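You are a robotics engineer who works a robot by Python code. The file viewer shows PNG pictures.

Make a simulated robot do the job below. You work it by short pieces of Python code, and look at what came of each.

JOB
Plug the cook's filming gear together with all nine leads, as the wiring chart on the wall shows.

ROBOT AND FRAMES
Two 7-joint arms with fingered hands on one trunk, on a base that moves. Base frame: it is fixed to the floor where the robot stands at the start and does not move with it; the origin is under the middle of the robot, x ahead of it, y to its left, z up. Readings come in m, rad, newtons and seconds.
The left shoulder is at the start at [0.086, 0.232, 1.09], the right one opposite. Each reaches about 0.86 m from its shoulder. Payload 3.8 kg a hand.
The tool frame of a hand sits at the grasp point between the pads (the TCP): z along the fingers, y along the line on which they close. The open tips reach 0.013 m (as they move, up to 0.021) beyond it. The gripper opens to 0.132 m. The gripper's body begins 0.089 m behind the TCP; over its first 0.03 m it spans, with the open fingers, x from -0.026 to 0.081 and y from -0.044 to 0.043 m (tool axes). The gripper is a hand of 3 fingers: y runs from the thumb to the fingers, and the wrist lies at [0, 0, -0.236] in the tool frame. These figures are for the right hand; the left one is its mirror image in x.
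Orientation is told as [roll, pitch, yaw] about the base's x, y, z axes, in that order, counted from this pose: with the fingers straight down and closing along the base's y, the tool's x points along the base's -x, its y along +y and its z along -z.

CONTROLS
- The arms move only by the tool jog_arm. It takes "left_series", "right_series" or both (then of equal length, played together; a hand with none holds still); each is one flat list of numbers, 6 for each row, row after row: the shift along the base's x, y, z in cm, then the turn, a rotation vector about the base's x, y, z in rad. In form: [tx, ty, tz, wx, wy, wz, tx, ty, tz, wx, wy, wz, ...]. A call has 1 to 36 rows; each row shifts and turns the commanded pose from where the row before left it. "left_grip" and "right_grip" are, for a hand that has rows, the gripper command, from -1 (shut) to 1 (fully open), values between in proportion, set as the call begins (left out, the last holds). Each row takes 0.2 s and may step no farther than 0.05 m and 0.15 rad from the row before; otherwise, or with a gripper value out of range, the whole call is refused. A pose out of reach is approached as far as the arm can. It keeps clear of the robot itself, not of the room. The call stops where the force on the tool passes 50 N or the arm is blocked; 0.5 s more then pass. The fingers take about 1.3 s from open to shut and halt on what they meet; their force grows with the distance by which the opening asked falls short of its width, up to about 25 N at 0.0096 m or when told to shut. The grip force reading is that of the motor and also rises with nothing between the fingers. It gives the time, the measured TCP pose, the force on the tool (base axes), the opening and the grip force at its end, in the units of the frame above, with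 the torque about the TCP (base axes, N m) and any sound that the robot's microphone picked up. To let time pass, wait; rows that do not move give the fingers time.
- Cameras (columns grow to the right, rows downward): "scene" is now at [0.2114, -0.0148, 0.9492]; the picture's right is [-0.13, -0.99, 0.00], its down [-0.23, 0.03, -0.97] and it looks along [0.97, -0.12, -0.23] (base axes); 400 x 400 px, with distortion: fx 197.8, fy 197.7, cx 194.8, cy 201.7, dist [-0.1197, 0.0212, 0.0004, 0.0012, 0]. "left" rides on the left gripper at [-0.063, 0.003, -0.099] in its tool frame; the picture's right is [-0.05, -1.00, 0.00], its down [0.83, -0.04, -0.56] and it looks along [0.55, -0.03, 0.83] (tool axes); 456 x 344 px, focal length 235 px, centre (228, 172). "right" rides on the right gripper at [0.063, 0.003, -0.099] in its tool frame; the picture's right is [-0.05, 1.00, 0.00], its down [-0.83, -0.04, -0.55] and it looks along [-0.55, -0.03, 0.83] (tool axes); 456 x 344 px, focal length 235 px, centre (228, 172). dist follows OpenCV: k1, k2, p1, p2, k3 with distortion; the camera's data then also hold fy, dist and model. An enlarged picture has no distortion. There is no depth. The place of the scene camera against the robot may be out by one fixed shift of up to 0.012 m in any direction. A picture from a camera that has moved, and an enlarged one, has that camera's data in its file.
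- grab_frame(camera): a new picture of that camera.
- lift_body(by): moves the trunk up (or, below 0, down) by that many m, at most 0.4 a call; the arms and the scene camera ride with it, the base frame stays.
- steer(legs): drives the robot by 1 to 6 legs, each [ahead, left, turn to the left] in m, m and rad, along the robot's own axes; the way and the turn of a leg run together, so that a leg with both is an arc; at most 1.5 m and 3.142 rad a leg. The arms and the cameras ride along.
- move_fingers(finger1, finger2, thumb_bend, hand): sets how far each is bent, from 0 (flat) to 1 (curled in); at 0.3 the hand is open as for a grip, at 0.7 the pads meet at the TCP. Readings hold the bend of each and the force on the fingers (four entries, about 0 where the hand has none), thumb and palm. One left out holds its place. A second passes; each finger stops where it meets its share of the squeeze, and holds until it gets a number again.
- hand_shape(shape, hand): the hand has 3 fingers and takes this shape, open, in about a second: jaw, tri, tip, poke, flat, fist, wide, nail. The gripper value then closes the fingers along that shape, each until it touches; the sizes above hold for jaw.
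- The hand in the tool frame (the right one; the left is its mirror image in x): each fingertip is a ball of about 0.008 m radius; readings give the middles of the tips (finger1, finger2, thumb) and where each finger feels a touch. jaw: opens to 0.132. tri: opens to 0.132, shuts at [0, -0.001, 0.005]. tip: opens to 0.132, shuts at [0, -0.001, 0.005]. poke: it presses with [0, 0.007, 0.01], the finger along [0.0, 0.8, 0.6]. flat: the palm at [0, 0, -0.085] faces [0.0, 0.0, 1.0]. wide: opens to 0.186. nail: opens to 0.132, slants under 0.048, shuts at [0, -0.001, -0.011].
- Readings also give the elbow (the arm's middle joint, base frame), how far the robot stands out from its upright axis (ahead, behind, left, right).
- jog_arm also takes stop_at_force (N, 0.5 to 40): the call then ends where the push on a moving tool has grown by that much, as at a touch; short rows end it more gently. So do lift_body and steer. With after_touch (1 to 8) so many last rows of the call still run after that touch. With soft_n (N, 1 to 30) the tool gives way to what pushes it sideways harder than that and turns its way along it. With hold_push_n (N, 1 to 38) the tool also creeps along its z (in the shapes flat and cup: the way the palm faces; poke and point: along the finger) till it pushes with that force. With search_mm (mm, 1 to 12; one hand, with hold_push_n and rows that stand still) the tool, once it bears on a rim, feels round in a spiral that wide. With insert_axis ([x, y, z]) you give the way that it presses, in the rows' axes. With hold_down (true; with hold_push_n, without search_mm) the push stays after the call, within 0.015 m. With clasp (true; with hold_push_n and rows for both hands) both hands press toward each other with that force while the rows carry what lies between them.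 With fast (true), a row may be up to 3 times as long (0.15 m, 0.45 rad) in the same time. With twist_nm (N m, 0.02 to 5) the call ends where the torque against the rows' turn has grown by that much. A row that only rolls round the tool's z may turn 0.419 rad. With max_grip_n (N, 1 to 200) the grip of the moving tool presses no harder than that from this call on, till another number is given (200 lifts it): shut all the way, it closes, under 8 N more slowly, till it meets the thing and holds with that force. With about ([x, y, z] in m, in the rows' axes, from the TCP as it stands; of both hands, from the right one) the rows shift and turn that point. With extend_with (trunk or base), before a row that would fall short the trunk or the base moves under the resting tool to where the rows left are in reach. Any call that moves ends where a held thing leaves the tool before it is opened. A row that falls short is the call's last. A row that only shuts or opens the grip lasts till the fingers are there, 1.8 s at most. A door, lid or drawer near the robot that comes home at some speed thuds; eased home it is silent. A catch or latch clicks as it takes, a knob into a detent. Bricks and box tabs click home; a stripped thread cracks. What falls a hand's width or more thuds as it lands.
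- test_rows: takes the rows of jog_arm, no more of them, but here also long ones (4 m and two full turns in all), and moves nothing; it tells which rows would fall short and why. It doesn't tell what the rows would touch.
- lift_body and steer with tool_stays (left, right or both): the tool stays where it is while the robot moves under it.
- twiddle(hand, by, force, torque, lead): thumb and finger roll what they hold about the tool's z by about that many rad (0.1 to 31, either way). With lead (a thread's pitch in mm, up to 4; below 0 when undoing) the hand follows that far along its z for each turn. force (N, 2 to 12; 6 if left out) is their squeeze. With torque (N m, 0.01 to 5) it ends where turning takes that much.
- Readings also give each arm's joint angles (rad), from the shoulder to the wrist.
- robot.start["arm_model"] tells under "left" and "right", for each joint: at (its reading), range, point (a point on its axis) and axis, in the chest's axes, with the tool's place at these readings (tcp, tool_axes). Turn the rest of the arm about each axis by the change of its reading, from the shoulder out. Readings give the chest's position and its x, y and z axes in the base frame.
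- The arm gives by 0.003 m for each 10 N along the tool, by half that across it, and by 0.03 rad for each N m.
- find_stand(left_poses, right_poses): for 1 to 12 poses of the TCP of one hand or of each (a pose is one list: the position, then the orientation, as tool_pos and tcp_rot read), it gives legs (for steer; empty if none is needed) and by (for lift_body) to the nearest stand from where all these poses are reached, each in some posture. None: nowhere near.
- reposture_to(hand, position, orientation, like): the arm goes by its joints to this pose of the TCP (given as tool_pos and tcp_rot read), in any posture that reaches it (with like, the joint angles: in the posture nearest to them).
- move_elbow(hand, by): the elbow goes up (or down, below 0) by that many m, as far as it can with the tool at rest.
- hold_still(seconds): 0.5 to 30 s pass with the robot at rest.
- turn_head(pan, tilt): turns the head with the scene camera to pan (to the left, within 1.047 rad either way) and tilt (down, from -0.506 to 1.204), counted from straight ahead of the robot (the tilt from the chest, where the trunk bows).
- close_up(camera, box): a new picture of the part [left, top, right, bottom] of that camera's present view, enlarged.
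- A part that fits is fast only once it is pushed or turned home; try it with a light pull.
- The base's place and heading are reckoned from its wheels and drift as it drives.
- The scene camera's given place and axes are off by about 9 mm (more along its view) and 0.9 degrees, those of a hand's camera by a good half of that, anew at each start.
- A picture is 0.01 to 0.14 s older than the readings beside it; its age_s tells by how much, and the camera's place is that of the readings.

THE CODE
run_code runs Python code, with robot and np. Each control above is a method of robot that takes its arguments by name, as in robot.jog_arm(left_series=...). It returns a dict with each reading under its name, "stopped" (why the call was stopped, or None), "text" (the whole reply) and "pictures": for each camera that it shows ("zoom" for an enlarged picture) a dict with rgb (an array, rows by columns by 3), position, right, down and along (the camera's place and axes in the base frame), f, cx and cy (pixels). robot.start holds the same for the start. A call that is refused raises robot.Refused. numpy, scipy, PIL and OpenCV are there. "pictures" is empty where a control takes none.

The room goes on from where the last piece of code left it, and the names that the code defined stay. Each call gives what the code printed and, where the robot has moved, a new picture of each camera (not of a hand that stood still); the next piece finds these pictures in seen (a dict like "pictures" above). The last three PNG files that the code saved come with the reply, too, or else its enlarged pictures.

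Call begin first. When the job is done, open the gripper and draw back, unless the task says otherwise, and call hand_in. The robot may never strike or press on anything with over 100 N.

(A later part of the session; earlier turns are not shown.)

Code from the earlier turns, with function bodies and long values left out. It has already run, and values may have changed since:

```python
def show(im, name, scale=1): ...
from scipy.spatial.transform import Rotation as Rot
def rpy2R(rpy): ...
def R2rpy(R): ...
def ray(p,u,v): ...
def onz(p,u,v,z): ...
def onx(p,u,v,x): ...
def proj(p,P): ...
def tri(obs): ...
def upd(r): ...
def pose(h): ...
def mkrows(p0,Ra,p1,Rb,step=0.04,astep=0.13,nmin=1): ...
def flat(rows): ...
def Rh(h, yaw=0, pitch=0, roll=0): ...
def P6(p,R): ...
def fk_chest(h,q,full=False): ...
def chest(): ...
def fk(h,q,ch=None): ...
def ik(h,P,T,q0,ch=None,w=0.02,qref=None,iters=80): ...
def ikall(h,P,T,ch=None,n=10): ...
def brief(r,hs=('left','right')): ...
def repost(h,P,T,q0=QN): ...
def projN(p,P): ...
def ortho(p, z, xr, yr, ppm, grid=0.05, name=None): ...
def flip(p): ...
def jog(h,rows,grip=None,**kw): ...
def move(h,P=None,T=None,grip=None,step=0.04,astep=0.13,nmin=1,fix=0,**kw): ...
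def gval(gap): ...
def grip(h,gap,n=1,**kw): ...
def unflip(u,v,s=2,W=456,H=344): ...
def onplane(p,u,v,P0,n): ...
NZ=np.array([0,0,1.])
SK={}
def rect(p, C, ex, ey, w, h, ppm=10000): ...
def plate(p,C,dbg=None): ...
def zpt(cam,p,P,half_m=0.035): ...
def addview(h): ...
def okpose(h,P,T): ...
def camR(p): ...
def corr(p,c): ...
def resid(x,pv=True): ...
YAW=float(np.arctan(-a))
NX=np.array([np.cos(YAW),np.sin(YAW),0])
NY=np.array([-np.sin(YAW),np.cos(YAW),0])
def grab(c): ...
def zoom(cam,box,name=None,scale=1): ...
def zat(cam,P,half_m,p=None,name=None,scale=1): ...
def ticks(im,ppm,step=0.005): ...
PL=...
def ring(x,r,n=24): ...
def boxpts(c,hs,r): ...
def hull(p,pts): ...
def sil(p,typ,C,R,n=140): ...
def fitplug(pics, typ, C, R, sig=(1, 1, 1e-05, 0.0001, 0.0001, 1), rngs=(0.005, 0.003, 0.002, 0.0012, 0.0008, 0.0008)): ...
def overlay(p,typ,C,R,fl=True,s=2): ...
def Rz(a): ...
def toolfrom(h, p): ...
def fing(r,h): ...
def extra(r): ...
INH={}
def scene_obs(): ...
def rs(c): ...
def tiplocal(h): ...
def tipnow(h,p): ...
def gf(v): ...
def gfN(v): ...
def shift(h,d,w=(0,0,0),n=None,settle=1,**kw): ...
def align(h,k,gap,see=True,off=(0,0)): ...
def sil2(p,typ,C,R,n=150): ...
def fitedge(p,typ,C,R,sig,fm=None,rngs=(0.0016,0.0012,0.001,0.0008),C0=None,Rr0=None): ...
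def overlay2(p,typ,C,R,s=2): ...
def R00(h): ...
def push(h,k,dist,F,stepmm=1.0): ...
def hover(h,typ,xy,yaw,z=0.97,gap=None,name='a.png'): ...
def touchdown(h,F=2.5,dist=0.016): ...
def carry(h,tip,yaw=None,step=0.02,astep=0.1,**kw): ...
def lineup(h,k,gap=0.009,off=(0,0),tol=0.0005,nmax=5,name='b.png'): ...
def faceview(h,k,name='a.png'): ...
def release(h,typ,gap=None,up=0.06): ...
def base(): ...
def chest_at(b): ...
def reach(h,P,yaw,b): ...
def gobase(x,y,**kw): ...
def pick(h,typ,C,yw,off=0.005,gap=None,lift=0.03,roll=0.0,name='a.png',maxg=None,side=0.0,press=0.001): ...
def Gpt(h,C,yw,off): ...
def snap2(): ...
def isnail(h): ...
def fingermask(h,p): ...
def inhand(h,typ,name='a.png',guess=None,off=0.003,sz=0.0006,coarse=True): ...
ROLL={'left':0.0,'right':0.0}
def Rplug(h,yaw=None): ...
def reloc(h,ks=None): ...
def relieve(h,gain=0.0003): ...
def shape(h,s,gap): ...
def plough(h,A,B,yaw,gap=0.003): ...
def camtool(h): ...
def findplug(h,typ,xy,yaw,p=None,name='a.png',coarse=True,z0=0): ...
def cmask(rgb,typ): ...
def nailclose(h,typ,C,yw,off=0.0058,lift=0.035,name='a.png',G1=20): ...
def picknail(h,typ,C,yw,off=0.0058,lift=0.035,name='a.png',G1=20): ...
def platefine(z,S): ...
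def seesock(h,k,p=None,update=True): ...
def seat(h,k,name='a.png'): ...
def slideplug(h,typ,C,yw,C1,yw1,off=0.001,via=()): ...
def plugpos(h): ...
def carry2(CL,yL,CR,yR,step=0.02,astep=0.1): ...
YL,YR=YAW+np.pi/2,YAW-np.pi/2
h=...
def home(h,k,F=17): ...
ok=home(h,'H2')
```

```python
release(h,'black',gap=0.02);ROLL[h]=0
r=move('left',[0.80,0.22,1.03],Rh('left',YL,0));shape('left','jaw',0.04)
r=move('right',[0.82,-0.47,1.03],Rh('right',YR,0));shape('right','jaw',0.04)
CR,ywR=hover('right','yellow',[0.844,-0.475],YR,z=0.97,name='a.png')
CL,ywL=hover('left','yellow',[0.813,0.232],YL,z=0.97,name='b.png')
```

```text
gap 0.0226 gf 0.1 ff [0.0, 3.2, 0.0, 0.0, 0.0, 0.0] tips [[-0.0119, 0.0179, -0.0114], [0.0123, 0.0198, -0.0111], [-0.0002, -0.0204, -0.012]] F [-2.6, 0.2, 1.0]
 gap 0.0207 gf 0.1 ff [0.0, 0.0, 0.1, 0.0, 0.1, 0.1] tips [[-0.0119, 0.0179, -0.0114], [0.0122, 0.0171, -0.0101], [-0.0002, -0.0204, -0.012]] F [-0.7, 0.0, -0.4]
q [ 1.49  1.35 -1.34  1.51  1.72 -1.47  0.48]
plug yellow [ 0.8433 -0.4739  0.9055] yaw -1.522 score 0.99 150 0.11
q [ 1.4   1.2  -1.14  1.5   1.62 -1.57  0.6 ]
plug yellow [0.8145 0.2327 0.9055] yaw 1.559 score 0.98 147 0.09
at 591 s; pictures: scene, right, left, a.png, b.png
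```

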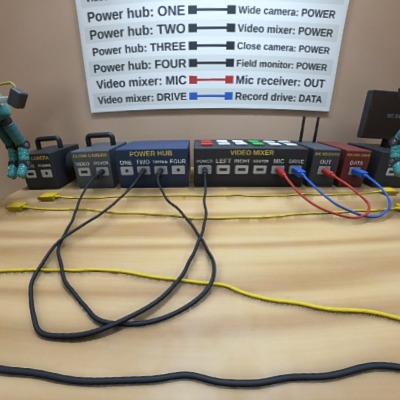

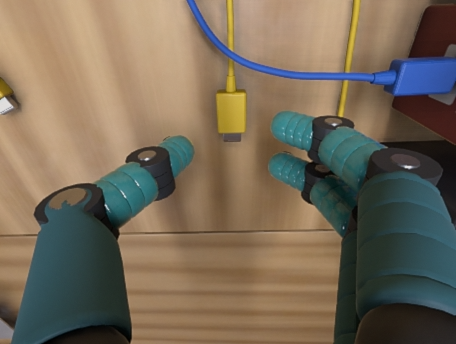

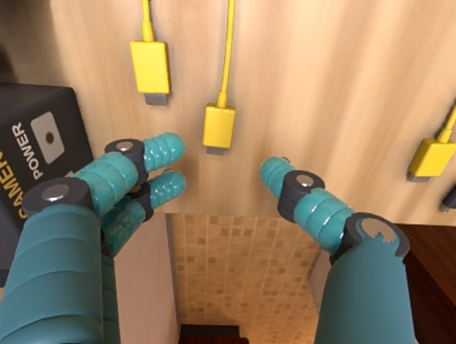

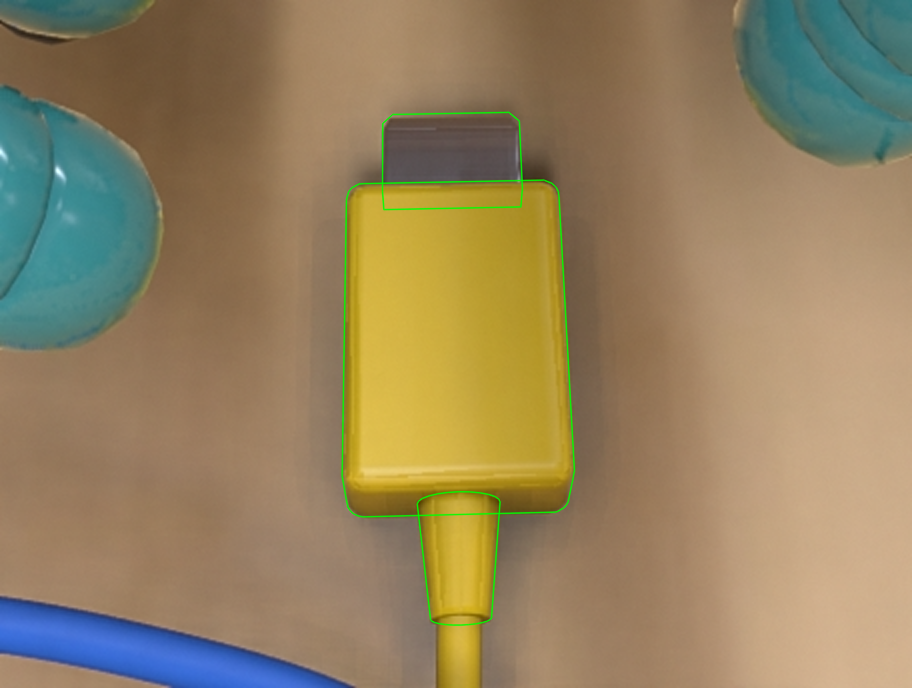

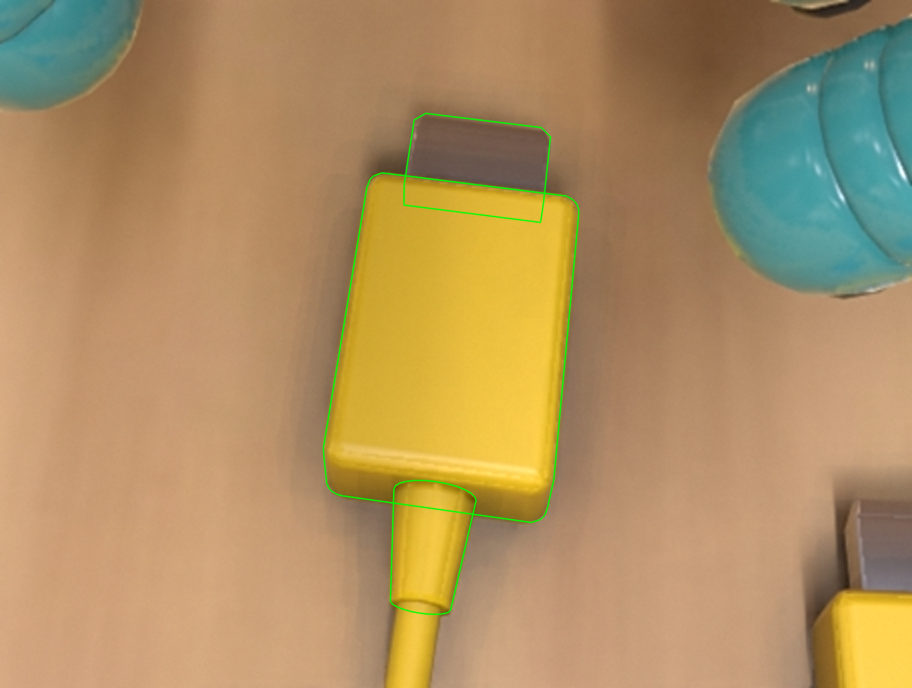

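```python
def pickflat(h,typ,C,yw,off=0.005,lift=0.02,name='a.png',gapx=0.009,F=4):
    shape(h,'jaw',PL[typ]['W']+gapx)
    G=Gpt(h,C,yw,off)
    r=move(h,[G[0],G[1],0.937],Rh(h,yw,0),step=0.02,stop_at_force=10)
    if r['stopped']:return False
    p=grab(h);C,yw=findplug(h,typ,C,yw,p,name=None,coarse=False);P,T=toolfrom(h,p)
    G=Gpt(h,C,yw,off);G[2]=0.925
    r=shift(h,G-P,Rot.from_matrix(Rh(h,yw,0)@T.T).as_rotvec())
    r=touchdown(h,F=3,dist=0.018)
    r=jog(h,[[0]*6]*4,hold_push_n=F);print('down',r[h+'_tool_pos'][2],r.get(h+'_touch'))
    if r[h+'_tool_pos'][2]>0.916: print('unexpected touch height');return False
    p=grab(h);C2,yw2=findplug(h,typ,C,yw,p,name=None,coarse=False);P,T=toolfrom(h,p);e=Gpt(h,C2,yw2,off)-P;e[2]=0
    d=np.array([np.cos(yw2),np.sin(yw2),0]);print('residual along %.1f mm'%(e@d*1000),e*1000)
    if 0.0008<abs(e@d) and np.linalg.norm(e)<0.004:
        shift(h,[0,0,0.0025],settle=0);shift(h,e);shift(h,[0,0,-0.0015],settle=0)
        r=jog(h,[[0]*6]*4,hold_push_n=F)
    r=jog(h,[[0]*6]*4,grip=-1,max_grip_n=10,hold_push_n=F);fing(r,h)
    r=jog(h,[[0]*6]*4,grip=-1,max_grip_n=25);fing(r,h)
    r=jog(h,[[0,0,0.5,0,0,0]]*int(lift/0.005)+[[0]*6]*2);fing(r,h);extra(r);print(r.get(h+'_touch'))
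    if r['stopped']:return False
    inhand(h,typ,name=name,off=off)
    return True
print(pickflat('right','yellow',CR,ywR))
```

```text
plug yellow [ 0.8435 -0.4748  0.9055] yaw -1.522 score 0.00 146 0.12
touch z 0.9143 F [-1.0, 0.2, 0.2] [0.0, 0.1, 0.0, 0.1, 0.0, 0.0] stopped
down 0.9144 [[0.0121, 0.0223, 0.0148], [-0.0106, 0.0222, 0.015], None]
plug yellow [ 0.844  -0.475   0.9055] yaw -1.519 score 0.00 145 0.14
residual along -0.2 mm [0.3785 0.1962 0.    ]
 gap 0.0177 gf 10.1 ff [5.0, 7.1, 0.0, 0.0, 8.6, 0.1] tips [[0.0121, 0.0167, 0.0052], [-0.0122, 0.0163, 0.0051], [0.0002, -0.0175, 0.0043]] F [1.9, -0.4, 3.1]
 gap 0.0169 gf 25.1 ff [13.2, 14.5, 0.0, 0.1, 23.6, 0.1] tips [[0.0115, 0.0151, 0.0044], [-0.0122, 0.0163, 0.0051], [0.0001, -0.0148, 0.0025]] F [1.7, -0.3, 3.7]
 gap 0.0169 gf 25.0 ff [12.1, 11.6, 0.1, 0.0, 23.8, 0.0] tips [[0.0115, 0.0151, 0.0044], [-0.0122, 0.0163, 0.0051], [0.0001, -0.0148, 0.0025]] F [-0.1, 0.1, -1.3]
[[0.0098, 0.0112, 0.0054], [-0.0114, 0.0112, 0.005], [-0.0001, -0.0098, 0.0039]]
in hand yellow [-0.005  -0.0003  0.0085] roll,pitch,yaw [-0.024   0.0022 -0.0207] {'n': 108, 'rms': 0.09, 'sd': array([0.0002, 0.0001, 0.0005, 0.0269, 0.0142, 0.0045])}
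True
at 601 s; pictures: scene, right, a.png
```

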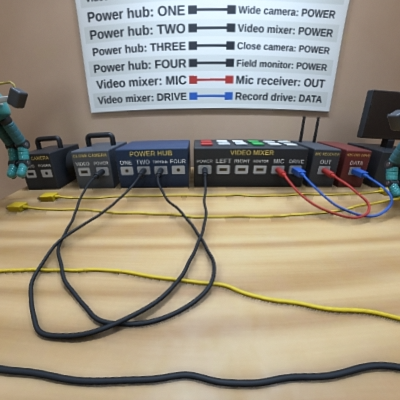

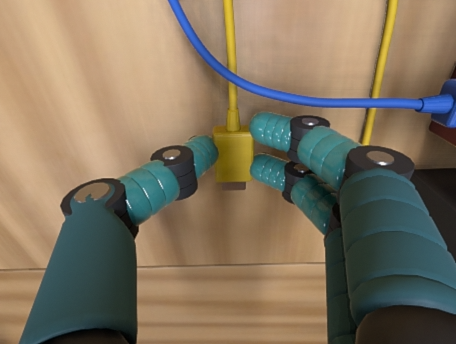

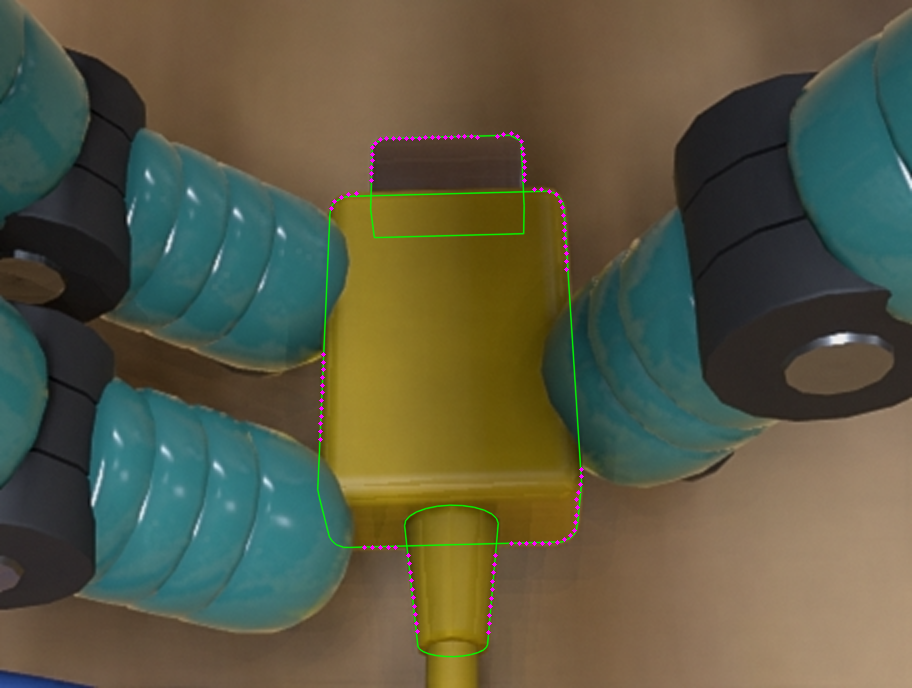

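```python
ok=pickflat('left','yellow',CL,ywL,off=0.006);print(ok)
if ok:
    r=carry2([0.81,0.222,0.945],ywL,[0.82,-0.476,0.945],ywR,step=0.01)
    r=carry2([0.80,0.222,0.95],ywL,[0.73,-0.47,0.95],ywR-0.15,step=0.01)
    show(grab('scene')['rgb'],'b.png',2)
```

```text
plug yellow [0.8158 0.2326 0.9055] yaw 1.568 score 0.00 145 0.1
touch z 0.9157 F [0.3, -0.2, 1.3] [0.6, 0.0, 0.0, 0.0, 0.0, 0.0] stopped
down 0.9155 [[-0.0095, 0.023, 0.0135], None, [0.0021, -0.027, 0.0144]]
plug yellow [0.8157 0.2334 0.9055] yaw 1.569 score 0.00 142 0.11
residual along 0.7 mm [0.0207 0.7485 0.    ]
 gap 0.0176 gf 10.5 ff [6.0, 4.1, 0.0, 0.0, 9.5, 0.1] tips [[-0.0117, 0.0157, 0.0049], [0.0116, 0.016, 0.0057], [-0.0006, -0.0165, 0.0043]] F [0.9, 0.2, 2.2]
 gap 0.0171 gf 25.1 ff [13.3, 11.5, 0.1, 0.0, 23.8, 0.0] tips [[-0.0117, 0.0157, 0.0049], [0.0116, 0.016, 0.0057], [0.0003, -0.0163, 0.0036]] F [-0.2, 0.3, 1.7]
 gap 0.0171 gf 25.1 ff [12.2, 11.5, 0.0, 0.0, 23.7, 0.0] tips [[-0.0117, 0.0157, 0.0049], [0.0116, 0.016, 0.0057], [0.0003, -0.0163, 0.0036]] F [-0.1, 0.0, -0.5]
[[-0.0113, 0.0107, 0.0044], [0.0101, 0.0112, 0.0052], [-0.0005, -0.0101, 0.0037]]
in hand yellow [0.0077 0.0018 0.008 ] roll,pitch,yaw [ 0.0351 -0.0128  0.0084] {'n': 100, 'rms': 0.12, 'sd': array([0.0003, 0.0001, 0.0005, 0.026 , 0.0131, 0.0048])}
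True
left [0.809 0.22  0.944] err 0.0022 F [-0.4, -0.1, 0.5] gap 0.0171 25.3 q [ 1.36  1.2  -1.12  1.59  1.57 -1.52  0.59]
right [ 0.821 -0.476  0.945] err 0.0011 F [-0.3, 0.7, 0.2] gap 0.0169 24.7 q [ 1.43  1.42 -1.31  1.67  1.68 -1.4   0.57]
span 0.6966160968032047
left [0.8   0.224 0.952] err 0.0029 F [0.0, -0.5, -0.5] gap 0.017 24.7 q [ 1.35  1.23 -1.1   1.62  1.59 -1.53  0.6 ]
right [ 0.731 -0.47   0.95 ] err 0.0009 F [0.7, 0.4, 0.2] gap 0.0167 24.6 q [ 1.37  1.64 -1.28  2.05  1.68 -1.36  0.87]
span 0.6975152786151461
at 615 s; pictures: scene, right, left, a.png, b.png
```

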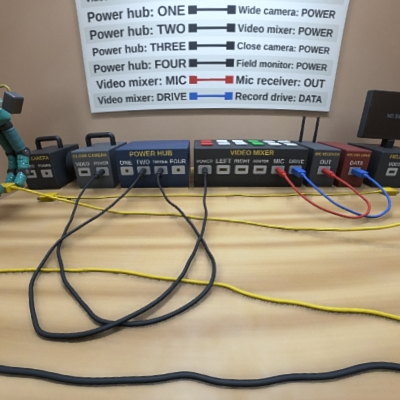

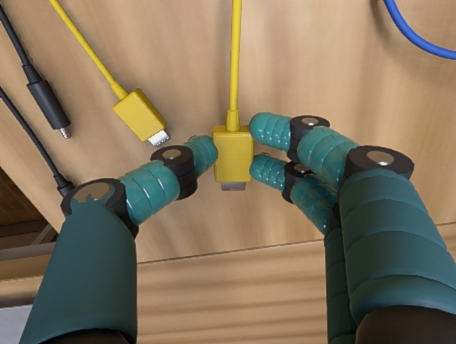

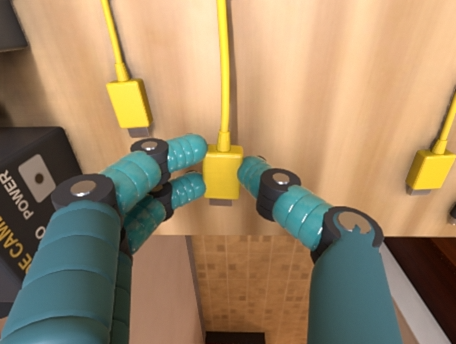

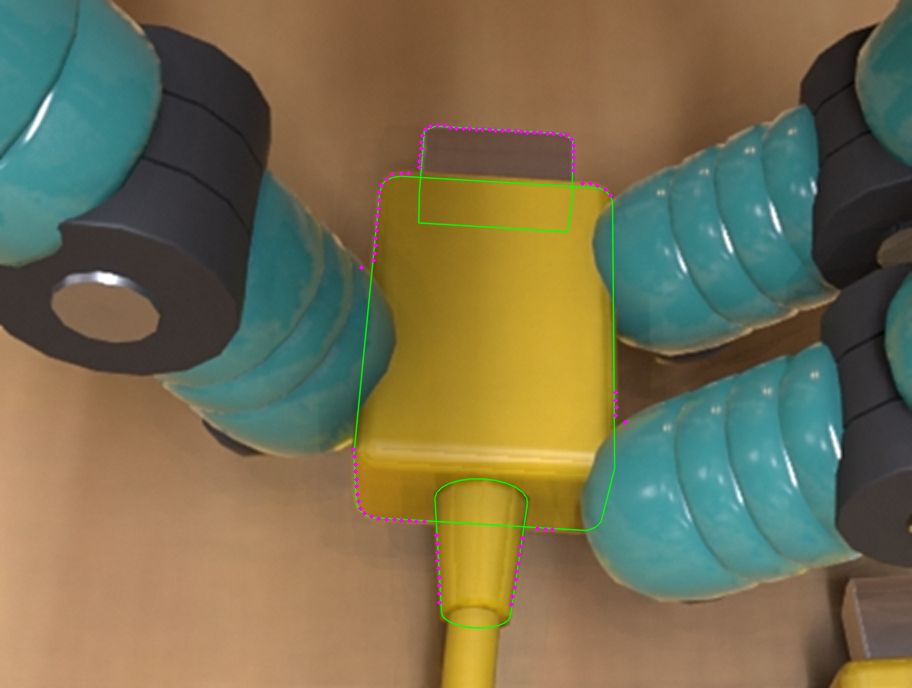

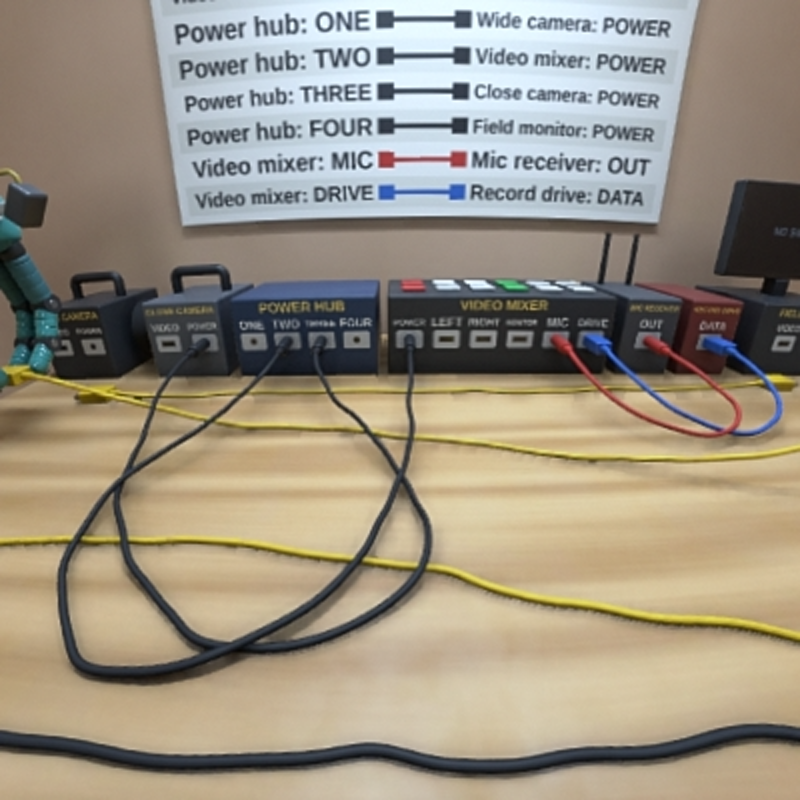

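```python
r=carry2([0.77,0.32,0.96],ywL,[0.74,-0.33,0.97],ywR+0.5)
r=carry2([0.77,0.34,0.96],ywL-0.3,[0.82,-0.165,0.96],YAW-0.1)
h='right'
carry(h,SK['ML']-NX*0.075+NZ*0.012)
reloc(h)
inhand(h,'yellow',guess=INH[h][1:],coarse=False,off=0.005,name='c.png')
carry(h,SK['ML']-NX*0.027)
if lineup(h,'ML',gap=0.016):
    r=push(h,'ML',0.023,3.5)
    faceview(h,'ML','a.png')
```

```text
left [0.77  0.318 0.958] err 0.0029 F [0.1, -0.7, 0.1] gap 0.017 25.2 q [ 1.28  1.44 -1.09  1.61  1.66 -1.48  0.38]
right [ 0.739 -0.329  0.971] err 0.0023 F [-0.5, -0.3, -0.6] gap 0.0167 24.7 q [ 1.52  1.3  -1.25  2.08  1.67 -1.48  0.62]
span 0.647980645195458
left [0.771 0.342 0.962] err 0.0024 F [-0.3, 0.2, -0.1] gap 0.017 25.0 q [ 1.25  1.46 -1.07  1.55  1.68 -1.49 -0.01]
right [ 0.82  -0.165  0.96 ] err 0.0007 F [0.4, 0.6, 0.5] gap 0.0167 24.9 q [ 1.63  0.74 -1.28  1.54  1.62 -1.54 -0.35]
span 0.509464957655184
carry [ 0.838 -0.158  0.96 ] F [-0.1, -0.4, -1.0] gap 0.0167 q [ 1.63  0.68 -1.28  1.41  1.6  -1.53 -0.52]
reloc [('ML', [-0.1, 1.2]), ('MR', [-0.4, 0.4])]
in hand yellow [-0.0053 -0.0005  0.0085] roll,pitch,yaw [-0.0155  0.0003 -0.0296] {'n': 112, 'rms': 0.1, 'sd': array([0.0002, 0.0001, 0.0005, 0.0264, 0.0139, 0.0044])}
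carry [ 0.886 -0.155  0.946] F [0.1, -0.3, -0.2] gap 0.0167 q [ 1.65  0.56 -1.31  1.11  1.61 -1.52 -0.71]
socket ML shift [-0.8  0.3] w 27.49 h 18.41 w0 27.58 dz -0.3
  err [-9.9 -0.5 -1.7] ang [ 0.0027 -0.0006  0.0053]
socket ML shift [-0.6 -1.2] w 27.64 h 18.45 w0 27.59 dz 0.2
  err [0.4 0.  0.3] ang [0.0019 0.0021 0.0046]
push: tip-socket [1.1 1.3 0.3] F [-0.7  0.2 -0.6] M [0.01, 0.02, -0.03] ff [11.6, 11.9, 0.0, 0.0, 23.6, 0.0]
 >> stopped in row 19 (right hand): the force on the tool changed by as much as was asked; the commanded pose now lies on the row's line, as far along as the tool got
at 627 s; pictures: scene, right, left, c.png, b.png, a.png
```

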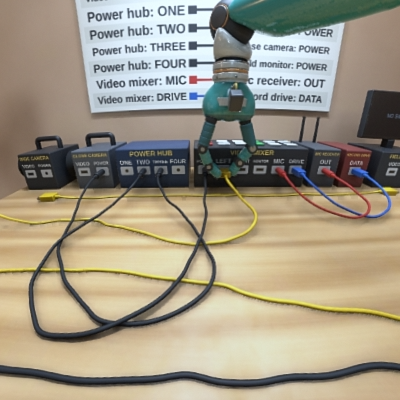

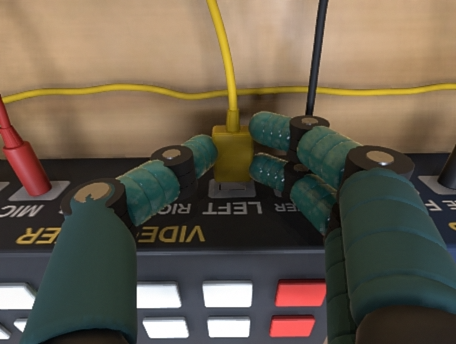

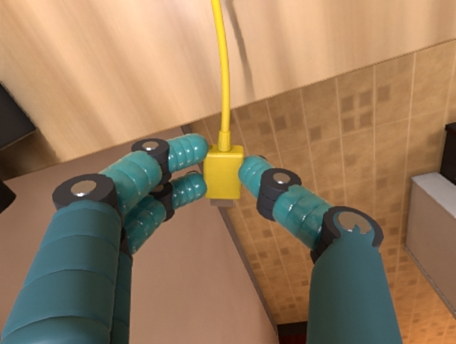

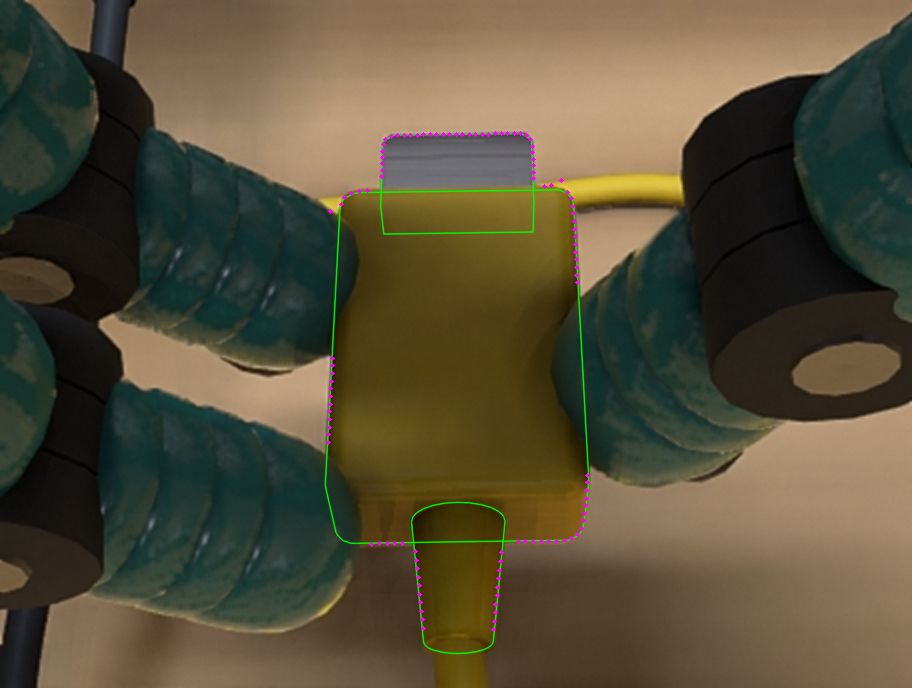

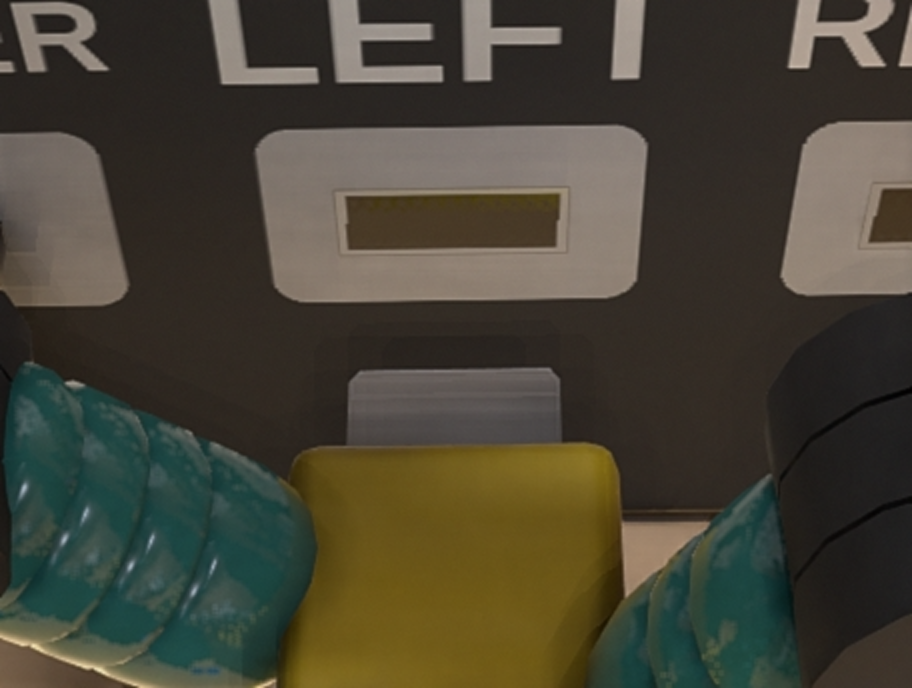

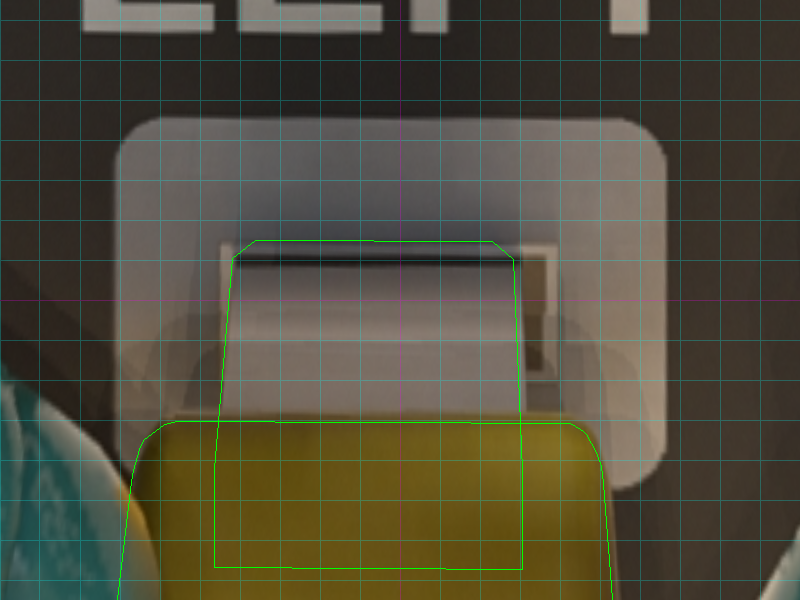

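```python
shift(h,-NY*0.0006)
ok=home(h,'ML');print(ok);faceview(h,'ML','a.png')
```

```text
side load [-2.5  0.7 -0.1]
push: tip-socket [ 8.9  1.2 -0.8] F [-4.5 -0.1 -0.6] M [-0.03, 0.01, 0.02] ff [11.8, 12.4, 0.0, 0.0, 23.9, 0.1]
 >> heard: snap | stopped in row 15 (right hand): the force on the tool changed by as much as was asked; the commanded pose now lies on the row's line, as far along as the tool got
True
at 632 s; pictures: scene, right, a.png
```

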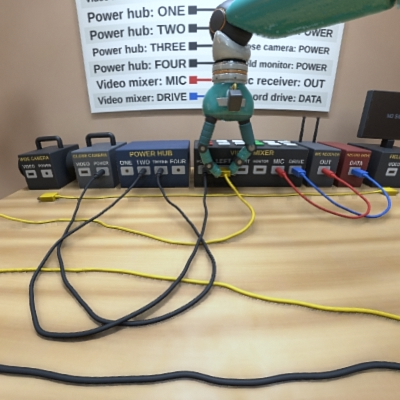

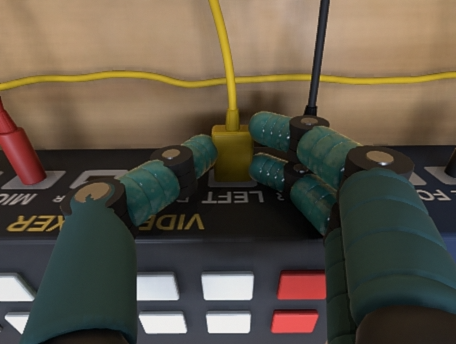

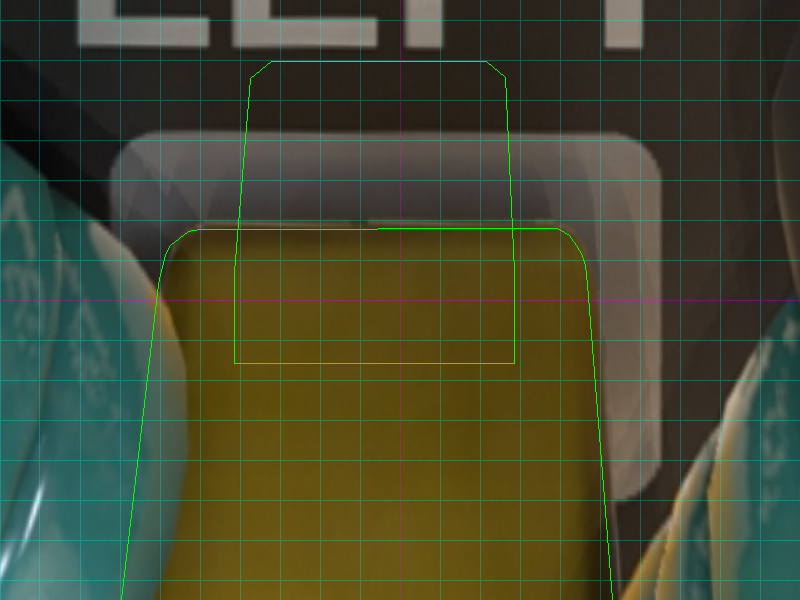

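```python
r=push(h,'ML',0.006,11)
release(h,'yellow',gap=0.028)
r=move(h,[0.80,-0.40,1.05],Rh(h,YAW,0))
h='left'
carry(h,[0.82,0.31,0.96],YAW+0.5)
carry(h,SK['WV']-NX*0.075+NZ*0.012)
reloc(h)
inhand(h,'yellow',guess=INH[h][1:],coarse=False,off=0.007,name='c.png')
carry(h,SK['WV']-NX*0.027)
if lineup(h,'WV',gap=0.016):
    r=push(h,'WV',0.023,3.5)
    faceview(h,'WV','a.png')
```

```text
push: tip-socket [ 9.   1.4 -0.9] F [-5.1 -0.2  0.1] M [0.01, -0.02, -0.02] ff [12.2, 12.4, 0.0, 0.0, 24.7, 0.0]
 >> stopped in row 6 (right hand): the force on the tool changed by as much as was asked; the commanded pose now lies on the row's line, as far along as the tool got
 gap 0.0264 gf 0.1 ff [0.0, 1.1, 0.0, 0.1, 0.0, 0.0] tips [[0.0121, 0.021, 0.0054], [-0.0125, 0.0222, 0.005], [-0.0001, -0.0202, 0.0034]] F [-1.5, -0.9, -0.5]
 gap 0.0282 gf 0.1 ff [0.1, 0.0, 0.0, 0.0, 0.0, 0.1] tips [[0.0118, 0.0223, 0.0045], [-0.0125, 0.0222, 0.005], [0.0, -0.0222, 0.0035]] F [0.8, -0.1, 0.8]
carry [0.791 0.293 0.968] F [0.4, 0.5, -0.8] gap 0.0166 q [ 1.29  1.33 -1.04  1.5   1.64 -1.56 -0.62]
carry [0.808 0.275 0.958] F [0.0, 0.1, 0.4] gap 0.0166 q [ 1.32  1.24 -1.07  1.43  1.62 -1.57 -1.11]
reloc [('WV', [3.9, -0.8]), ('WP', [3.7, -1.8])]
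in hand yellow [0.0079 0.0012 0.0081] roll,pitch,yaw [ 0.0044 -0.0199  0.0126] {'n': 101, 'rms': 0.1, 'sd': array([0.0003, 0.0001, 0.0005, 0.0253, 0.0132, 0.0046])}
carry [0.86  0.276 0.947] F [-0.5, 0.4, -1.0] gap 0.0166 q [ 1.39  1.07 -1.1   1.14  1.55 -1.6  -1.22]
socket WV shift [-1.2  1.3] w 27.55 h 18.46 w0 27.64 dz -0.3
  err [-10.7  -0.   -1. ] ang [-0.0012  0.0005 -0.0047]
socket WV shift [-2.1  0.3] w 27.64 h 18.53 w0 27.64 dz -0.0
  err [-1.   0.8 -0.1] ang [-0.0012  0.0017 -0.0032]
socket WV shift [-1.2  0.2] w 27.32 h 18.30 w0 27.62 dz -1.0
  err [ 1.1 -0.5  0. ] ang [-0.0018  0.0036 -0.0048]
push: tip-socket [ 3.  -0.7  2. ] F [-0.9 -0.7  0.1] M [0.01, 0.0, 0.04] ff [12.2, 10.9, 0.0, 0.1, 22.7, 0.0]
 >> stopped in row 20 (left hand): the force on the tool changed by as much as was asked; the commanded pose now lies on the row's line, as far along as the tool got
at 651 s; pictures: scene, right, left, c.png, b.png, a.png
```

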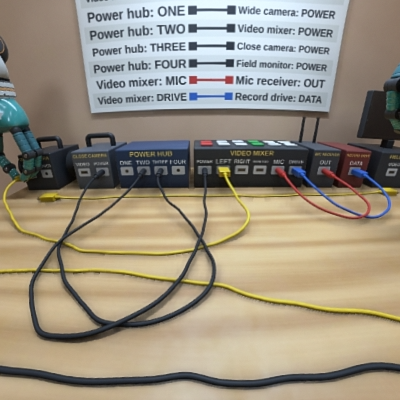

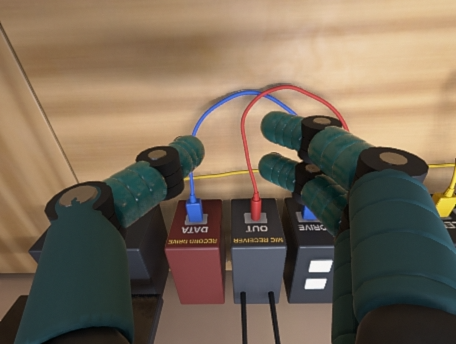

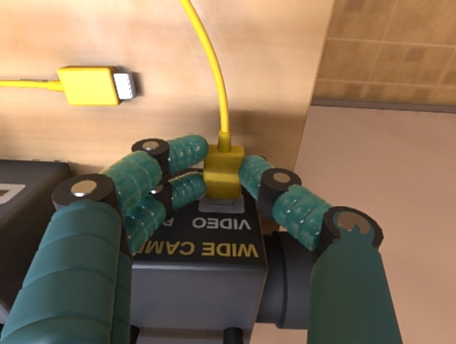

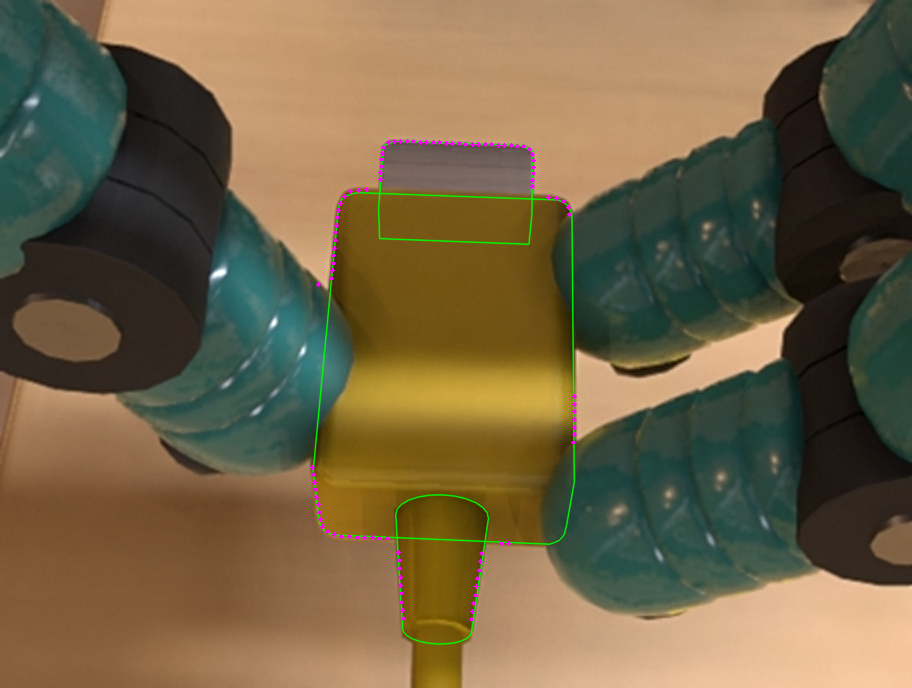

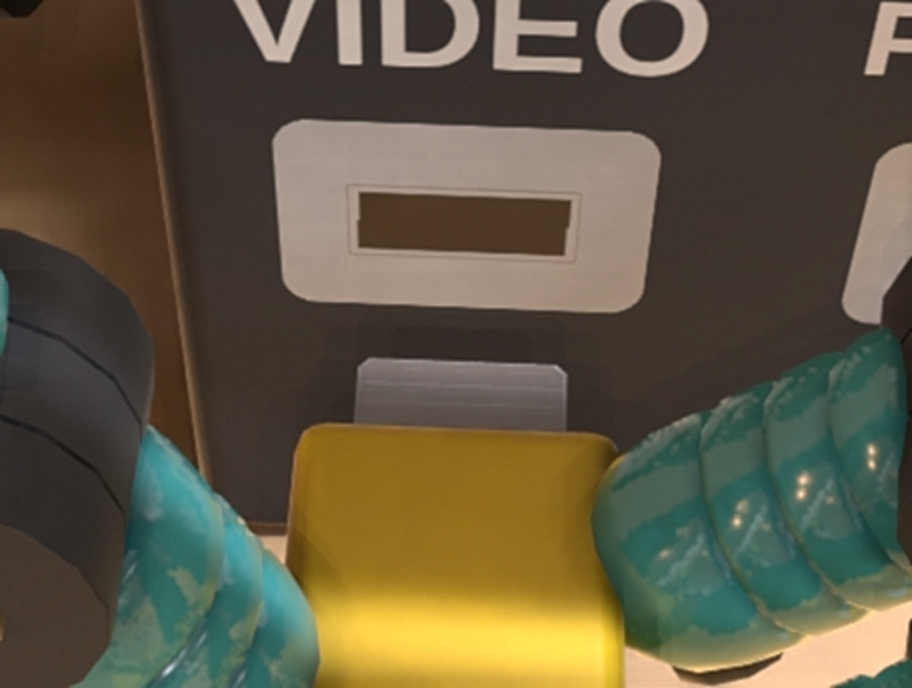

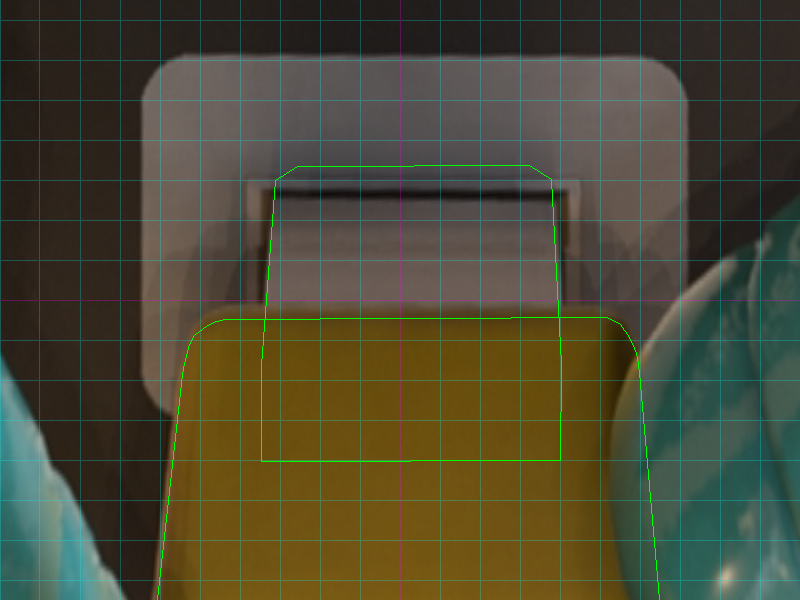

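```python
ok=home(h,'WV');print(ok)
if ok:r=push(h,'WV',0.006,11)
faceview(h,'WV','a.png')
if ok:
    release(h,'yellow',gap=0.029)
    r=move(h,[0.81,0.19,1.04],Rh(h,YAW,0),grip=1)
    p=grab(h);ortho(p,0.905,[0.70,0.98],[0.02,0.36],3000,grid=0.02,name='b.png')
    r=move('right',[0.86,-0.50,1.04],Rh('right',YAW,0),grip=1)
    p=grab('right');ortho(p,0.905,[0.74,1.02],[-0.66,-0.32],3000,grid=0.02,name='c.png')
```

```text
side load [-0.7 -0.4  0. ]
push: tip-socket [9.7 0.7 1.4] F [-5.2 -0.7  0.6] M [0.02, -0.07, -0.09] ff [12.4, 12.8, 0.0, 0.1, 22.5, 0.0]
 >> heard: snap | stopped in row 13 (left hand): the force on the tool changed by as much as was asked; the commanded pose now lies on the row's line, as far along as the tool got
True
push: tip-socket [9.9 0.6 1.4] F [-6.  -1.4  0.6] M [0.01, -0.02, -0.07] ff [12.4, 12.8, 0.1, 0.1, 22.6, 0.1]
 >> stopped in row 6 (left hand): the force on the tool changed by as much as was asked; the commanded pose now lies on the row's line, as far along as the tool got
 gap 0.0292 gf 0.1 ff [0.0, 1.0, 0.0, 0.1, 0.0, 0.0] tips [[-0.0127, 0.0217, 0.004], [0.011, 0.0247, 0.0069], [-0.0003, -0.0224, 0.0045]] F [-1.5, -0.7, 0.0]
 gap 0.0282 gf 0.0 ff [0.0, 0.0, 0.0, 0.0, 0.1, 0.1] tips [[-0.0127, 0.0217, 0.004], [0.0126, 0.0224, 0.0053], [-0.0003, -0.0224, 0.0045]] F [0.9, -0.3, 0.4]
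at 665 s; pictures: scene, right, left, a.png, b.png, c.png
```

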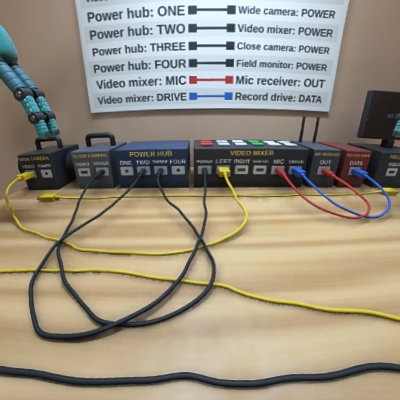

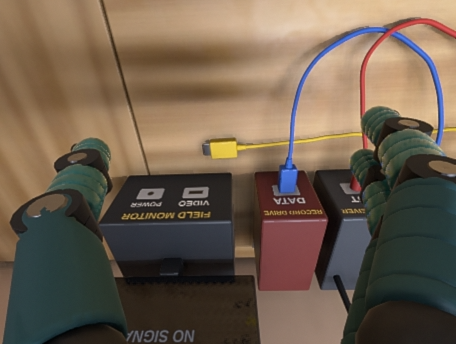

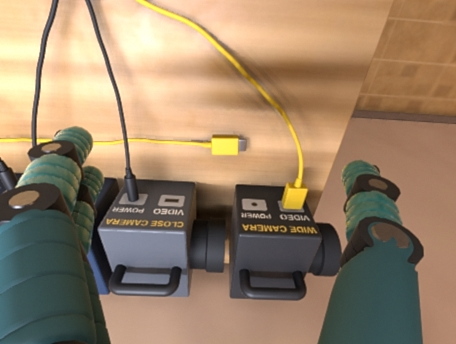

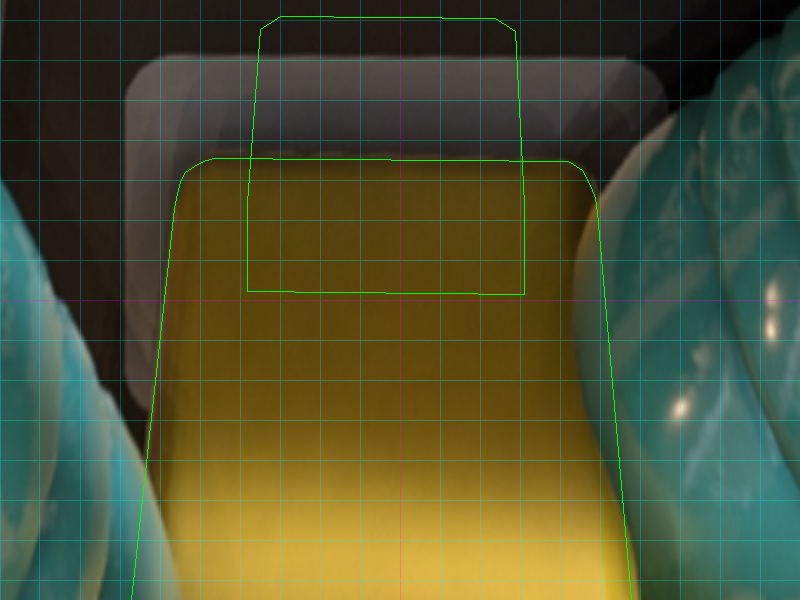

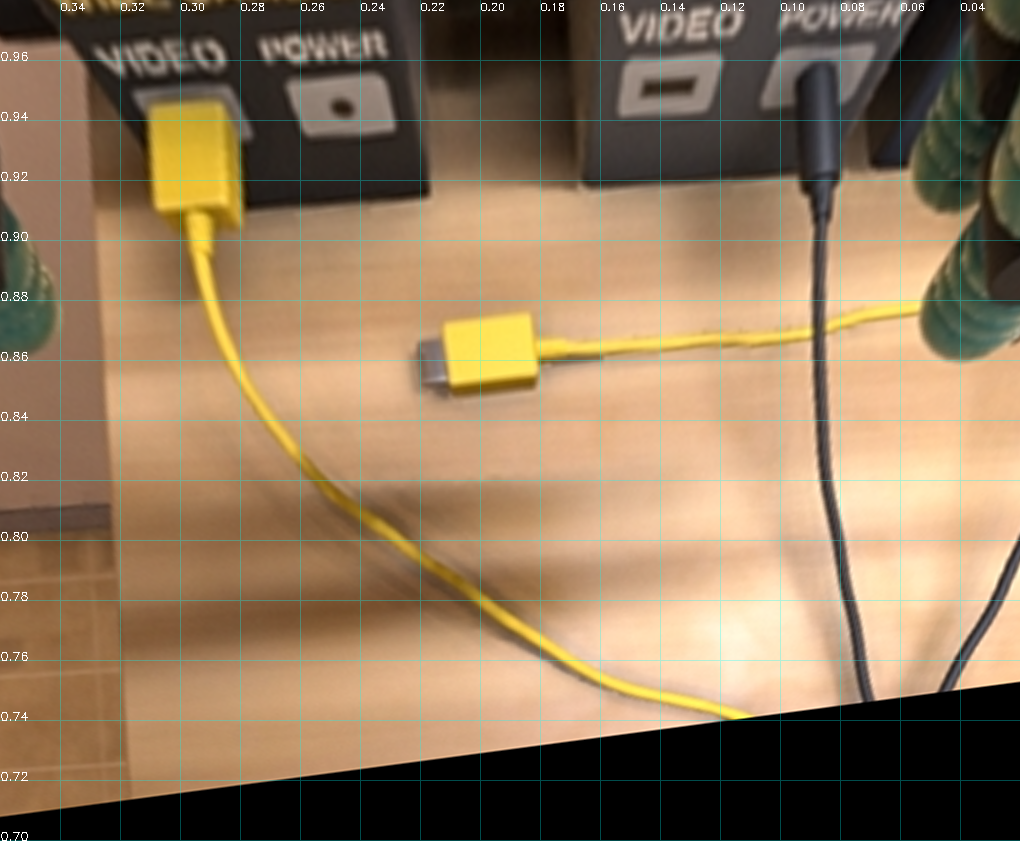

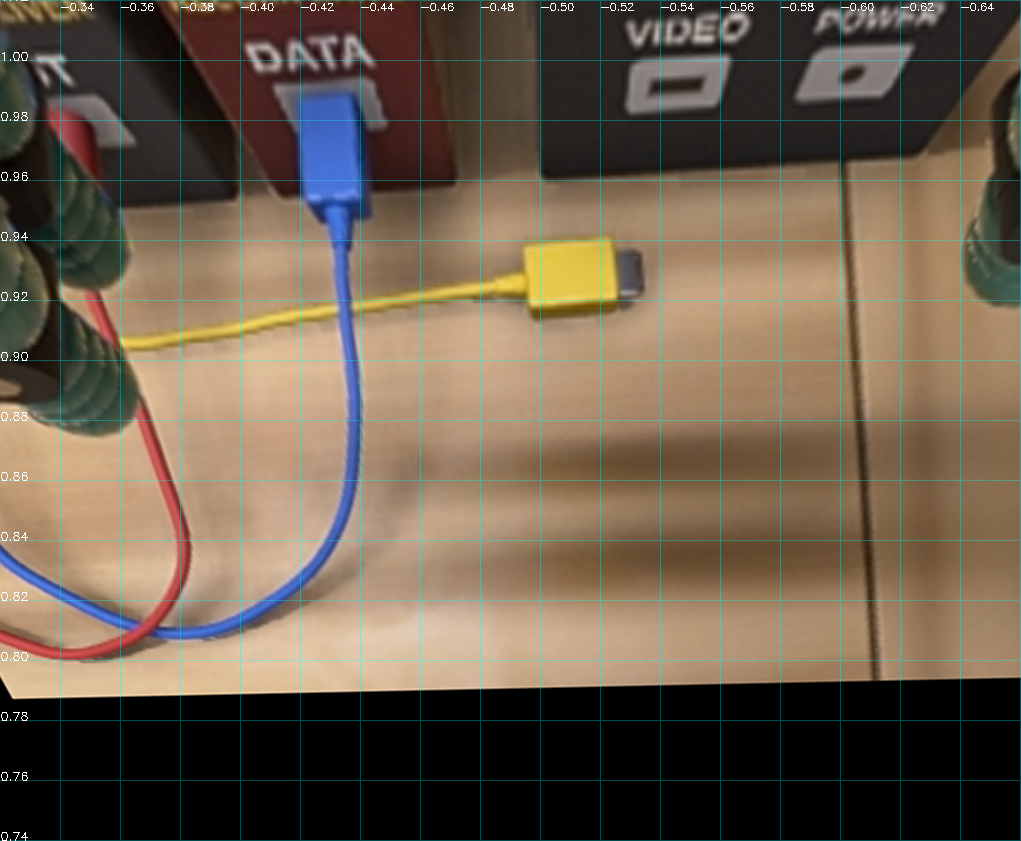

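```python
h='right'
r=move(h,[0.85,-0.52,1.04],Rh(h,YAW,0.2))
r=upd(robot.move_fingers(finger1=0.95,finger2=0.62,thumb_bend=0.05,hand=h));print(r[h+'_fingertips'],r[h+'_bend'])
CR,ywR=findplug(h,'yellow',[0.927,-0.51],YR,name='a.png')
reloc(h,['FV','FP']);print(SK['FV'],(SK['FV']-CR)@NX)
```

```text
[[0.012, 0.0178, 0.0079], [-0.0118, 0.0281, 0.0082], [0.0003, -0.0934, -0.0072]] [0.64, 0.58, 0.32]
plug yellow [ 0.9263 -0.5084  0.9055] yaw -1.478 score 1.00 131 0.13
reloc [('FV', [-6.9, 0.9]), ('FP', [-6.9, 0.8])]
[ 0.9645 -0.5379  0.9385] 0.0361963932415922
at 667 s; pictures: scene, right, a.png
```

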